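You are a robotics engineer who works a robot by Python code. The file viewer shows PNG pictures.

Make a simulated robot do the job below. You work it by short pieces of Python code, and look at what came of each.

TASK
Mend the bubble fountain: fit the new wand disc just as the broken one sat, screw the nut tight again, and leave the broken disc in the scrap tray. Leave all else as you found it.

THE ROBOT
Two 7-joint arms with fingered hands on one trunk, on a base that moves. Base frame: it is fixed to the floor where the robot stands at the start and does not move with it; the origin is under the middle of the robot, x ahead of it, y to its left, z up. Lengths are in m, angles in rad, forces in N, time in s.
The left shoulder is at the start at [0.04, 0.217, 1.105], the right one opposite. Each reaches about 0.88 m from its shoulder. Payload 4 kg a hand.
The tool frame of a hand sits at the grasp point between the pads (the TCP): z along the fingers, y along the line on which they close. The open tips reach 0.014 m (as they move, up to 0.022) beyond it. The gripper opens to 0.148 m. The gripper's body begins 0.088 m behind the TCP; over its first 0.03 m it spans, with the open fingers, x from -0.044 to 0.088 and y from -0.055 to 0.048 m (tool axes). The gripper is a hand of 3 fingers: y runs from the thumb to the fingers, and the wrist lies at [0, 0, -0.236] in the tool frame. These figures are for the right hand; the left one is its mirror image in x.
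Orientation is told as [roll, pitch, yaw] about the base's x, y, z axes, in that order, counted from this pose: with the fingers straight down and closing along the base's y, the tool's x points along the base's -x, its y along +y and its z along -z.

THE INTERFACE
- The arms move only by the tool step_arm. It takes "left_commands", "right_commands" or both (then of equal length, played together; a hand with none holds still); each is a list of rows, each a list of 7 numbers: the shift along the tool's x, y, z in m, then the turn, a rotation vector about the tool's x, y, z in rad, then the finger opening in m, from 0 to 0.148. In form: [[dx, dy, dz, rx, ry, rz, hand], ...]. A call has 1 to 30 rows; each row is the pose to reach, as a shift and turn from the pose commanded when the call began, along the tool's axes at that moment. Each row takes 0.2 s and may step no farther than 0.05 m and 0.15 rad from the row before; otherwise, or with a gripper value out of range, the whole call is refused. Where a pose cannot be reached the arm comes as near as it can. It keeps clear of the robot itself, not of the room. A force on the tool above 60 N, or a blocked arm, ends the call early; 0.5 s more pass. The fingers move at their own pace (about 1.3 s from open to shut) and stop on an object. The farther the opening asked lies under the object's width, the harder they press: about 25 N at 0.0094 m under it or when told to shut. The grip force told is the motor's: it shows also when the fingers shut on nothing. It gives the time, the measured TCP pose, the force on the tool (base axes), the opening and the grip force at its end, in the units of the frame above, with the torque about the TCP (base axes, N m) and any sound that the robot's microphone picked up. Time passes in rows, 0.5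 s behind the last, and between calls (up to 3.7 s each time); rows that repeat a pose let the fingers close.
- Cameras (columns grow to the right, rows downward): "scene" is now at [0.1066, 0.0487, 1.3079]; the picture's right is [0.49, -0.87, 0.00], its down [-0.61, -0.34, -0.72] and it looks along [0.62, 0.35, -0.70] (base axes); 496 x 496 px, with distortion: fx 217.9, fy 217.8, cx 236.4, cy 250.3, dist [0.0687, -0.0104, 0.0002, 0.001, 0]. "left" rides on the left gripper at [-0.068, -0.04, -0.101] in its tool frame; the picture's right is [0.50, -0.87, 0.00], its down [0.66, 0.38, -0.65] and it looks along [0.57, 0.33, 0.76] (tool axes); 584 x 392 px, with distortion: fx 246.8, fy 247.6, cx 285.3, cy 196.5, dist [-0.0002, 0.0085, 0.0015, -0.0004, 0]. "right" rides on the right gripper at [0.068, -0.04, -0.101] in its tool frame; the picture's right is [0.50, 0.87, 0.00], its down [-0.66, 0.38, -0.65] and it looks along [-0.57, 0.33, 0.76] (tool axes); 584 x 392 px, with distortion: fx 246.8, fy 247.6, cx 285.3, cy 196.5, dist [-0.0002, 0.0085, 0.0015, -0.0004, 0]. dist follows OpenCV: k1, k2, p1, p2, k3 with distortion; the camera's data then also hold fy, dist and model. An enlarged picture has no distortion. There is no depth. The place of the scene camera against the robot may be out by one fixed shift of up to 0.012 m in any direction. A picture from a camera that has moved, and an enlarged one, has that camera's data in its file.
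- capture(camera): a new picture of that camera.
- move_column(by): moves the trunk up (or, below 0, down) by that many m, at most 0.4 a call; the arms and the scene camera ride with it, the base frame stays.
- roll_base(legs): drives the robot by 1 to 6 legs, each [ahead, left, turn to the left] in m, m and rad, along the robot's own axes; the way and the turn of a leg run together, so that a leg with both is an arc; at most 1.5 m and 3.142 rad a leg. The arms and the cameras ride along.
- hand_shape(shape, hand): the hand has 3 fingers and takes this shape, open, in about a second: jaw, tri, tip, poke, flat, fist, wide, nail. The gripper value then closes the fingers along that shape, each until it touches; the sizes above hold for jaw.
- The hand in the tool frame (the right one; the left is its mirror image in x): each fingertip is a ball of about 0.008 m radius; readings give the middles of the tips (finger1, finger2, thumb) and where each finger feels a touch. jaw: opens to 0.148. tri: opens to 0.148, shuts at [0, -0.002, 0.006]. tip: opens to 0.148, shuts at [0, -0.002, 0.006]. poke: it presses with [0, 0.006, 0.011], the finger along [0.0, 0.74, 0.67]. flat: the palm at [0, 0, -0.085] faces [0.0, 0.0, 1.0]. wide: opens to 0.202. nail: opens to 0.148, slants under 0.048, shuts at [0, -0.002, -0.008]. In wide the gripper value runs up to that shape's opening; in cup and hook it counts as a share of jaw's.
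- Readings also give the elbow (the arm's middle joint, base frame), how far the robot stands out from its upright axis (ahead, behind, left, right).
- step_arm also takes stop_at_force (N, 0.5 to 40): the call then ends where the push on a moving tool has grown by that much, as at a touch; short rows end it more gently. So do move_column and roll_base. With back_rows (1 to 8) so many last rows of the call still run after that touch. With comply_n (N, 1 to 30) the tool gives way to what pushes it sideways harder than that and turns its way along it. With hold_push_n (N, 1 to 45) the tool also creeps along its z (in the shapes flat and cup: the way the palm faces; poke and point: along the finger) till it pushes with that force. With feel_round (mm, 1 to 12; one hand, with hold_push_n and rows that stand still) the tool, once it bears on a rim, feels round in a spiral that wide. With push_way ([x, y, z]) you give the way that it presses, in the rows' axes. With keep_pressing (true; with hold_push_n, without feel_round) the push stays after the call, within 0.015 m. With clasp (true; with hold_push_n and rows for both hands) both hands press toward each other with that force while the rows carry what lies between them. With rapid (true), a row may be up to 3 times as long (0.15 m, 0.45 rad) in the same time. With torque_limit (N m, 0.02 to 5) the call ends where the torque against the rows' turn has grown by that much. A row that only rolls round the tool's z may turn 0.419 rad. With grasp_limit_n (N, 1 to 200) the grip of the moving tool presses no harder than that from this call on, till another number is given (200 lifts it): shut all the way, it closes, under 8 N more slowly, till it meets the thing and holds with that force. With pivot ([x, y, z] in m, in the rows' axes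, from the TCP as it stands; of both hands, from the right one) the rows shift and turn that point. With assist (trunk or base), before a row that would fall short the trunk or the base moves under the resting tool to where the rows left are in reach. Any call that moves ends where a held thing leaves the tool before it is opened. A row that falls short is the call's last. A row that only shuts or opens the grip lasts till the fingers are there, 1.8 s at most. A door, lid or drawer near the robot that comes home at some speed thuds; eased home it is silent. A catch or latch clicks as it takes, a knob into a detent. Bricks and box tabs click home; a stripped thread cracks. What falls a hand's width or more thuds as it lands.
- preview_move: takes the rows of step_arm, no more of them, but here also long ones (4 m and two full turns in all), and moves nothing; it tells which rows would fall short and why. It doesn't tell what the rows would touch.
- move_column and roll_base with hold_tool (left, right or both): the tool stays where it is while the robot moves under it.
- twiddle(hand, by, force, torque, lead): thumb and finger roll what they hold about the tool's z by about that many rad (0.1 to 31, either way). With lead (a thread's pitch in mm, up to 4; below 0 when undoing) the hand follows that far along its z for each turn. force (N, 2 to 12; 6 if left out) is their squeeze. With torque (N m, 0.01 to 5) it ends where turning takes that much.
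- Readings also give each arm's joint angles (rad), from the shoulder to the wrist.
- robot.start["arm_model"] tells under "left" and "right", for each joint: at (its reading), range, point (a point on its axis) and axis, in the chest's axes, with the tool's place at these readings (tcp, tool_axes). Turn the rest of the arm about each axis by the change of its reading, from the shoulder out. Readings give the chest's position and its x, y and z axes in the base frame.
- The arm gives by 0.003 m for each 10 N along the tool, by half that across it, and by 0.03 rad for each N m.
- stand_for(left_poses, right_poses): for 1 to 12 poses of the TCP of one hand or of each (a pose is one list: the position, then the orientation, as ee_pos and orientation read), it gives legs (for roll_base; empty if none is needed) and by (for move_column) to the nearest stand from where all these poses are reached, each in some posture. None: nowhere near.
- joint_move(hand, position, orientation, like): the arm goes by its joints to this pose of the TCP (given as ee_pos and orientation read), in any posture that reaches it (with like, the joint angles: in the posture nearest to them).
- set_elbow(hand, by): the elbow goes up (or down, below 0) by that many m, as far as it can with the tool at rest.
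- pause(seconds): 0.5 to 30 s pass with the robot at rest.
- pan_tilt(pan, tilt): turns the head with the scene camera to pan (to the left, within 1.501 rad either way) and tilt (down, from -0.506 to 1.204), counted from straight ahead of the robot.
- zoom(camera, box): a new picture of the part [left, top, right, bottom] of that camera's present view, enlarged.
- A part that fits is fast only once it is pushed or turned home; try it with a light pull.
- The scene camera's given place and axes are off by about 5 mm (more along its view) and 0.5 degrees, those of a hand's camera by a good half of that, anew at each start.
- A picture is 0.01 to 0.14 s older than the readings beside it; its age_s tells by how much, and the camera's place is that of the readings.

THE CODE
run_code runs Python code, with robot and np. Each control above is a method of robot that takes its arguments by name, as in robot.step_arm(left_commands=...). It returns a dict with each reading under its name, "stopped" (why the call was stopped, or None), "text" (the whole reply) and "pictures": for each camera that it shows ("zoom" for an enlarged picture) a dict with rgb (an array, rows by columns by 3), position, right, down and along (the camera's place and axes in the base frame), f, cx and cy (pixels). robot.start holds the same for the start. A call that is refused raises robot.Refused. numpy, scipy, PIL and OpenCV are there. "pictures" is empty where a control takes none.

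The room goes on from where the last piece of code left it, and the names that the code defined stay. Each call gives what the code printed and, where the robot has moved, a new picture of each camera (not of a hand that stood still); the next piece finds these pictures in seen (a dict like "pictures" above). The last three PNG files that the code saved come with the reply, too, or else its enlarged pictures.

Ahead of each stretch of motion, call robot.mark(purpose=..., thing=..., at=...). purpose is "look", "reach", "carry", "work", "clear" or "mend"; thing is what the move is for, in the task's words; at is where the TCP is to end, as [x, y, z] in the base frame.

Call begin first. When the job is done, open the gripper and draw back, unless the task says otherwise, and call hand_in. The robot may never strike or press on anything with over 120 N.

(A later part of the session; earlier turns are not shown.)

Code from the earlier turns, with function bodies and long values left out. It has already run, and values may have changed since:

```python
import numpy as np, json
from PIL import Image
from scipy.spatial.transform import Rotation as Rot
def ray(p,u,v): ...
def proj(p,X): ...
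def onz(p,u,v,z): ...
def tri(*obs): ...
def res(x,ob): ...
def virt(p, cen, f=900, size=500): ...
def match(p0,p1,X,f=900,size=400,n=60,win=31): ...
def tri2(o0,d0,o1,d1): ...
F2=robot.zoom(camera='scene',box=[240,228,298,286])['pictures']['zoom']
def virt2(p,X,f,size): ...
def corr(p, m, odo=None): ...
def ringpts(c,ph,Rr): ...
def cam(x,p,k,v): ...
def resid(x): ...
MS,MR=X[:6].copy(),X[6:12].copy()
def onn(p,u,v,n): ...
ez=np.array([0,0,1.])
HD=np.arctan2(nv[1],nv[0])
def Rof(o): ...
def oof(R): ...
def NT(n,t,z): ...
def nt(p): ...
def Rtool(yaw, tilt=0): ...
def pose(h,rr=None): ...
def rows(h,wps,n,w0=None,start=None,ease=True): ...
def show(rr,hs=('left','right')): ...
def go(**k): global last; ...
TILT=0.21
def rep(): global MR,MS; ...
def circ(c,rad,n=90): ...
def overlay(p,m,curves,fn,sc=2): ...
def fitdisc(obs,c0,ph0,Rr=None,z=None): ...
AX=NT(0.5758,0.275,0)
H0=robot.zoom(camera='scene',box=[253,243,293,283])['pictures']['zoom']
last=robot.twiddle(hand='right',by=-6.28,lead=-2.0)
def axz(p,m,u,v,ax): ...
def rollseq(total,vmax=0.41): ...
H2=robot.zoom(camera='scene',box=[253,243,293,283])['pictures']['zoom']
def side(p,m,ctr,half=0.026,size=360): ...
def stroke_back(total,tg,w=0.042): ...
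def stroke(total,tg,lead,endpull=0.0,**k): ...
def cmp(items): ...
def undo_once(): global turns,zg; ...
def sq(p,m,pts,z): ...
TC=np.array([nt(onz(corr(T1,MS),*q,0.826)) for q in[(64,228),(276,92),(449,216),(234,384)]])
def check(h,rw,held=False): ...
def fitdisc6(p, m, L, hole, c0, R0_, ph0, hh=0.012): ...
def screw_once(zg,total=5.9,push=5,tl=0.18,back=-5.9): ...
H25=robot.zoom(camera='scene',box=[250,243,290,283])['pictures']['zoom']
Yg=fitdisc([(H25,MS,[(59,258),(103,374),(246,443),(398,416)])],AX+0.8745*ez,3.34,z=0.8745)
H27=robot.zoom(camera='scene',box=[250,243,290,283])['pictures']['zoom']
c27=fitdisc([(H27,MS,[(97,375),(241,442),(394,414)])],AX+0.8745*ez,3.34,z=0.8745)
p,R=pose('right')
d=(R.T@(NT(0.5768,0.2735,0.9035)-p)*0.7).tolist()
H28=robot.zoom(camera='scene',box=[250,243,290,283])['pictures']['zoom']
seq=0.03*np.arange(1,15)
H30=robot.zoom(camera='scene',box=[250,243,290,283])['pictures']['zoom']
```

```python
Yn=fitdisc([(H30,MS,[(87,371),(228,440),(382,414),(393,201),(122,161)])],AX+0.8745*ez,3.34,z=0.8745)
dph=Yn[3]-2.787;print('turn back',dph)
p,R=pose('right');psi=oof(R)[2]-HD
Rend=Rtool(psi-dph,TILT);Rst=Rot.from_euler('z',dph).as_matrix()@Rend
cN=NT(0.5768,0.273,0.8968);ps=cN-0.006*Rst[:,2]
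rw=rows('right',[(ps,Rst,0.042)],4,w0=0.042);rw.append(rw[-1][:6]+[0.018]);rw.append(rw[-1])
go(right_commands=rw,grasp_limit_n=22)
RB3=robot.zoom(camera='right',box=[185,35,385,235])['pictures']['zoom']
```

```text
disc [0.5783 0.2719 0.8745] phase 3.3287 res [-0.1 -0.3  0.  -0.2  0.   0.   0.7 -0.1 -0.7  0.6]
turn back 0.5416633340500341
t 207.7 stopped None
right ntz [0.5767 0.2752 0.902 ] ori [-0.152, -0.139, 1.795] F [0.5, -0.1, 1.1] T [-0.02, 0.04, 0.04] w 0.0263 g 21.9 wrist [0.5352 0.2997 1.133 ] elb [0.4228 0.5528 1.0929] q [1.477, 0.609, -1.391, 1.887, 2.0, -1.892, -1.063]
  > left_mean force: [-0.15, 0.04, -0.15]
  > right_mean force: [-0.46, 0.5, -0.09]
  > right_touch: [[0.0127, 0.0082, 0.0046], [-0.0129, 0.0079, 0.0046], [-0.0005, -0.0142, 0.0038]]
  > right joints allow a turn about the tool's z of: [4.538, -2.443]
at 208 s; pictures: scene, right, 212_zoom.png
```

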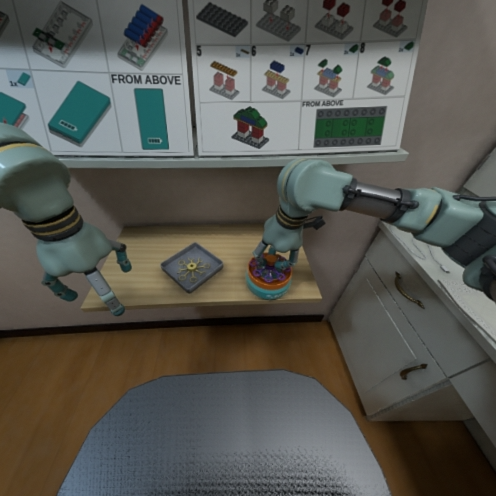

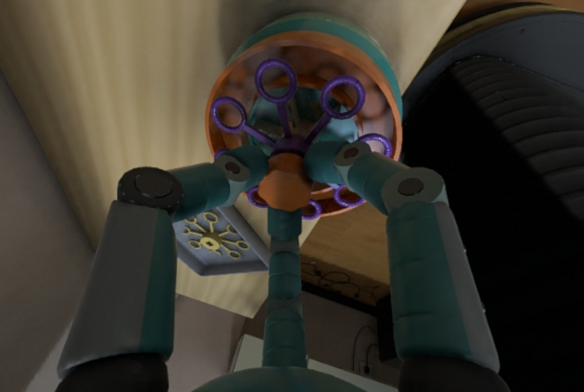

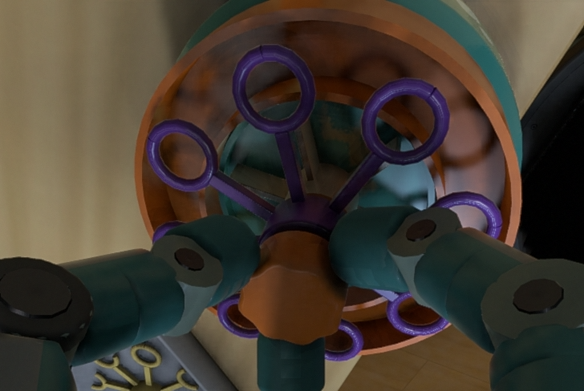

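```python
p,R=pose('right');c0=p+0.006*R[:,2]
c1=NT(0.6245,0.2748,c0[2])
def cp(u,h):
    Ru=Rot.from_euler('z',-dph*u).as_matrix()@R
    return (c0+(c1-c0)*u+h*ez-0.006*Ru[:,2],Ru,0.018)
robot.mark(purpose='carry',thing='bubble fountain, back to its place',at=cp(1,0)[0].tolist())
rw=rows('right',[cp(0.03,0.009),cp(0.5,0.0105),cp(0.98,0.008),cp(1,0.0)],16,w0=0.018)
check('right',rw)
go(right_commands=rw,stop_at_force=14)
SN11=robot.zoom(camera='scene',box=[230,215,320,305])['pictures']['zoom']
```

```text
[0.5771 0.2753 0.9071] tilt 0.21 wrist clr 0.110 
[0.5781 0.2752 0.911 ] tilt 0.21 wrist clr 0.109 
[0.5805 0.2749 0.9114] tilt 0.21 wrist clr 0.107 
[0.5835 0.2748 0.9117] tilt 0.21 wrist clr 0.105 
[0.5871 0.2748 0.912 ] tilt 0.21 wrist clr 0.102 
[0.5912 0.2749 0.9123] tilt 0.21 wrist clr 0.099 
[0.5956 0.275  0.9124] tilt 0.21 wrist clr 0.095 
[0.5999 0.275  0.9125] tilt 0.21 wrist clr 0.092 
[0.6045 0.275  0.9127] tilt 0.21 wrist clr 0.088 
[0.6097 0.2751 0.913 ] tilt 0.21 wrist clr 0.083 
[0.6146 0.2751 0.913 ] tilt 0.21 wrist clr 0.078 
[0.6185 0.2751 0.9126] tilt 0.21 wrist clr 0.075 
[0.621  0.275  0.9117] tilt 0.21 wrist clr 0.072 
[0.6222 0.2748 0.9104] tilt 0.21 wrist clr 0.071 
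[0.6227 0.2748 0.9072] tilt 0.21 wrist clr 0.070 
[0.6233 0.2748 0.902 ] tilt 0.21 wrist clr 0.070 
t 212.1 stopped None
right ntz [0.6235 0.2742 0.9036] ori [-0.157, -0.141, 1.256] F [1.0, 0.7, -4.1] T [-0.01, 0.08, 0.03] w 0.0256 g 19.0 wrist [0.5742 0.2734 1.1344] elb [0.4372 0.5239 1.1225] q [1.573, 0.508, -1.518, 1.7, 1.976, -1.876, -0.599]
  > right_touch: [[0.0134, 0.0081, 0.0072], [-0.0125, 0.0081, 0.0061], [0.0, -0.013, 0.0042]]
  > right joints allow a turn about the tool's z of: [4.014, -2.793]
at 212 s; pictures: scene, right, 215_zoom.png
```

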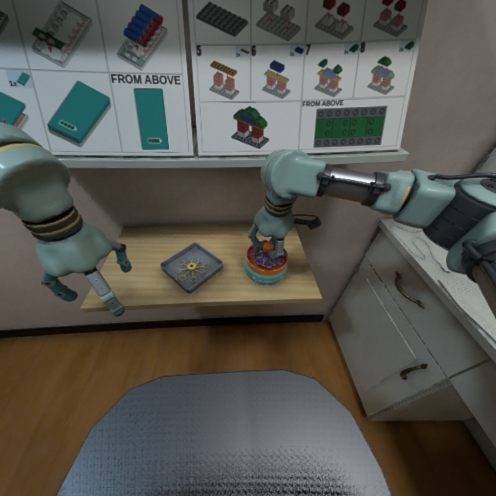

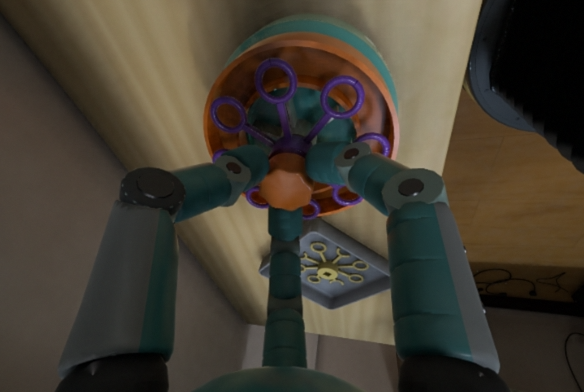

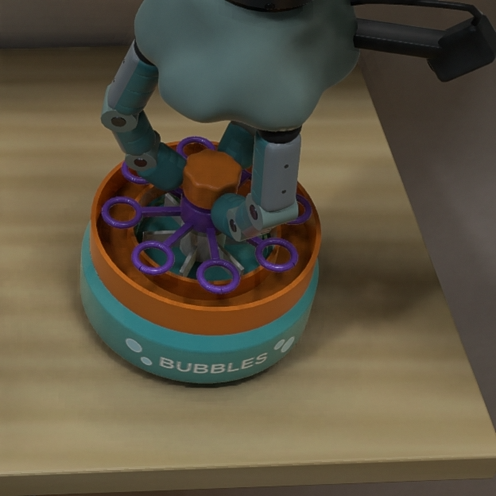

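```python
p,R=pose('right');dn=R.T@(-ez)
go(right_commands=[(dn*0.002).tolist()+[0,0,0,0.018],(dn*0.0035).tolist()+[0,0,0,0.018]])
if last['right_contact_force'][2]<-2.5:
    go(right_commands=[(dn*0.002).tolist()+[0,0,0,0.018]])
RBK=NT(0.47,0.36,0.99)
robot.mark(purpose='clear',thing='bubble fountain',at=RBK.tolist())
go(right_commands=[[0,0,0,0,0,0,0.046]])
p,R=pose('right')
rw=rows('right',[(p-0.04*R[:,2],R,0.05),(NT(0.56,0.305,0.975),R,0.075),(RBK,Rtool(psi-dph,0.05),0.1)],10,w0=0.046);check('right',rw)
go(right_commands=rw)
E1=robot.zoom(camera='scene',box=[238,232,296,290])['pictures']['zoom']
E2=robot.zoom(camera='scene',box=[150,228,235,305])['pictures']['zoom']
```

```text
t 212.8 stopped None
right ntz [0.6232 0.2745 0.9026] ori [-0.161, -0.145, 1.255] F [3.4, -1.8, -0.2] T [0.01, 0.01, 0.01] w 0.0255 g 18.8 wrist [0.5725 0.2737 1.1331] elb [0.439  0.5197 1.1206] q [1.571, 0.508, -1.517, 1.7, 1.969, -1.874, -0.6]
  > right_touch: [[0.0133, 0.0081, 0.0057], [-0.0141, 0.0071, 0.0059], [-0.0003, -0.0145, 0.0051]]
  > right joints allow a turn about the tool's z of: [4.014, -2.793]
t 215.1 stopped None
right ntz [0.6226 0.2727 0.9029] ori [-0.157, -0.142, 1.257] F [0.6, -0.5, 0.0] T [-0.01, -0.06, -0.01] w 0.0452 g 0.0 wrist [0.5731 0.2721 1.1337] elb [0.4358 0.5199 1.1216] q [1.571, 0.506, -1.518, 1.696, 1.974, -1.874, -0.602]
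  > left_mean force: [0.06, 0.11, -0.03]
  > right_mean force: [0.85, -0.24, -1.05]
  > right joints allow a turn about the tool's z of: [4.014, -2.793]
[0.6191 0.2726 0.9192] tilt 0.21 wrist clr 0.075 
[0.6149 0.2726 0.9387] tilt 0.21 wrist clr 0.080 
[0.6041 0.2775 0.956 ] tilt 0.21 wrist clr 0.090 
[0.5781 0.2936 0.969 ] tilt 0.21 wrist clr 0.116 
[0.5531 0.3093 0.9773] tilt 0.21 wrist clr 0.141 
[0.5312 0.3226 0.9839] tilt 0.19 wrist clr 0.159 
[0.511  0.3349 0.9887] tilt 0.16 wrist clr 0.171 
[0.4936 0.3455 0.991 ] tilt 0.12 wrist clr 0.179 
[0.4798 0.354  0.9911] tilt 0.08 wrist clr 0.184 
[0.47 0.36 0.99] tilt 0.05 wrist clr 0.187 
t 217.7 stopped None
right ntz [0.4693 0.3602 0.9866] ori [-0.039, -0.037, 1.245] F [-0.3, 0.6, -0.5] T [-0.04, 0.01, -0.01] w 0.0983 g 0.0 wrist [0.4566 0.3602 1.2223] elb [0.3545 0.6213 1.2017] q [1.881, 0.843, -1.599, 2.159, 2.445, -1.967, -0.424]
  > right joints allow a turn about the tool's z of: [4.014, -3.142]
at 218 s; pictures: scene, right, 220_zoom.png, 221_zoom.png
```

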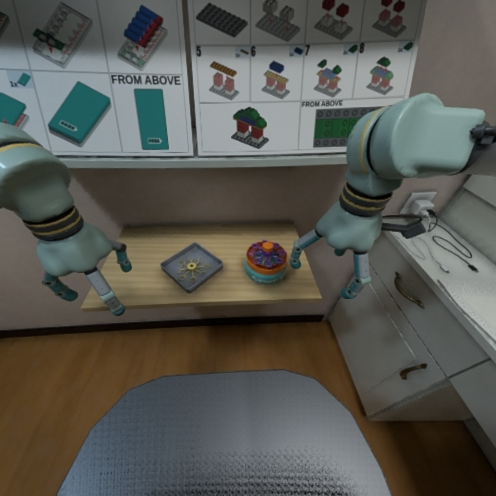

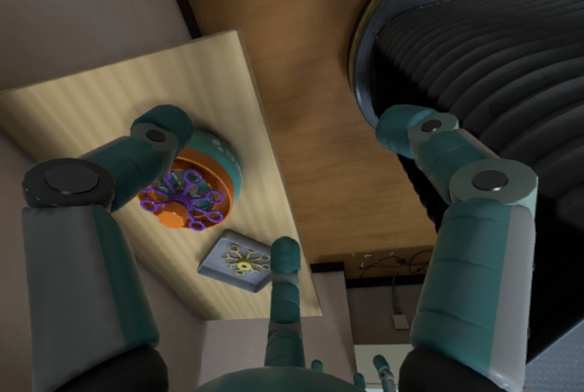

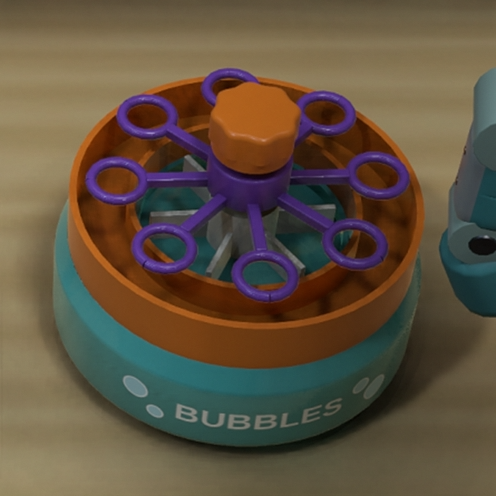

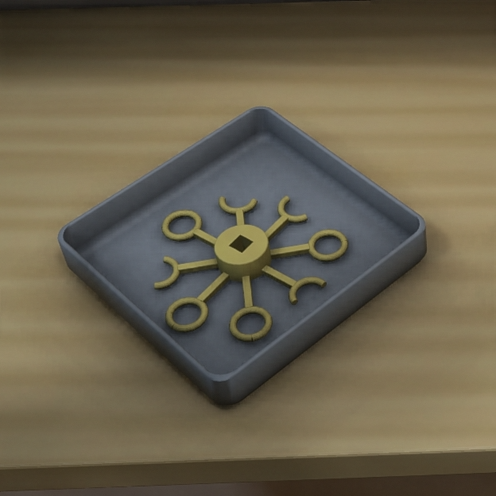

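```python
e=fitdisc([(E1,MS,[(163,247),(116,180),(147,115),(326,112),(378,174),(355,243),(265,275)])],NT(0.6255,0.2745,0.8745),2.787,z=0.8745)
s0=fitdisc([(F2,MS,[(172,257),(120,188),(364,250),(232,95)])],NT(0.6255,0.2745,0.8745),2.787,z=0.8745)
print('nut top now',nt(axz(E1,MS,255,110,e)),'start',nt(axz(F2,MS,262,117,s0)))
print('tray',np.array([nt(onz(corr(E2,MS),*q,0.826)) for q in[(59,234),(260,106),(426,222),(221,381)]]).mean(0),TC.mean(0))
ims=[side(p_,MS,c_[:3]+0.004*ez,half=0.04,size=560) for p_,c_ in((F2,s0),(E1,e))]
Image.fromarray(np.clip(np.hstack(ims).astype(float)*1.5,0,255).astype(np.uint8)).save('cmp.png')
```

```text
disc [0.6281 0.272  0.8745] phase 2.76 res [ 0.5 -0.1  0.5 -0.3  0.   0.1 -0.5  0.1 -0.3  0.4 -0.1  0.1 -0.2 -0.1]
disc [0.6258 0.2742 0.8745] phase 2.7864 res [-0.4 -0.6  0.1  0.5  0.2 -0.5  0.1  0.7]
nut top now [0.6283 0.2715 0.9055] start [0.6259 0.274  0.9048]
tray [0.6422 0.0488 0.826 ] [0.6415 0.0485 0.826 ]
at 218 s; pictures: cmp.png
```

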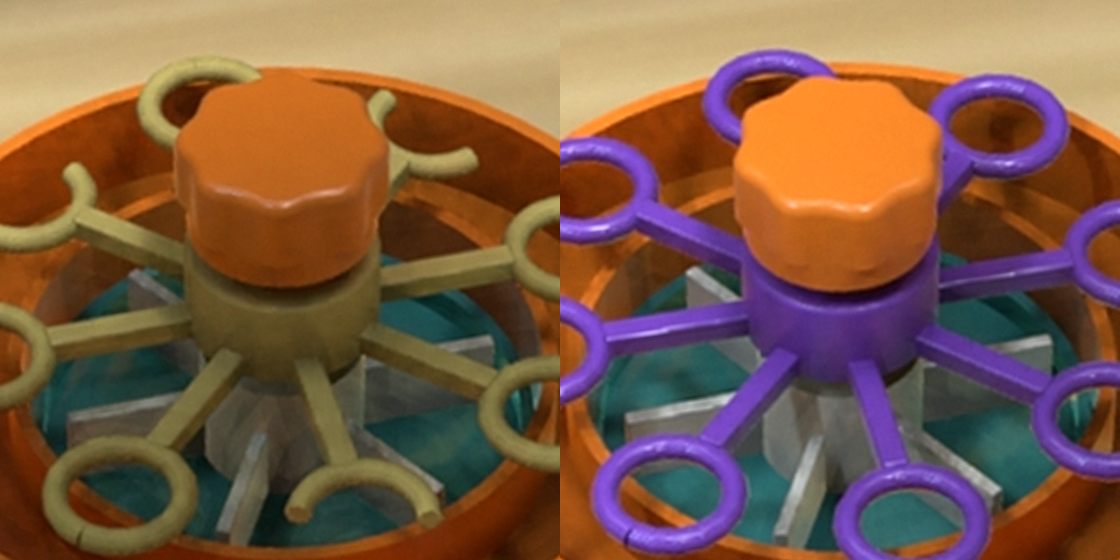

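Request:
hand_in()

```text
Handed in.
```

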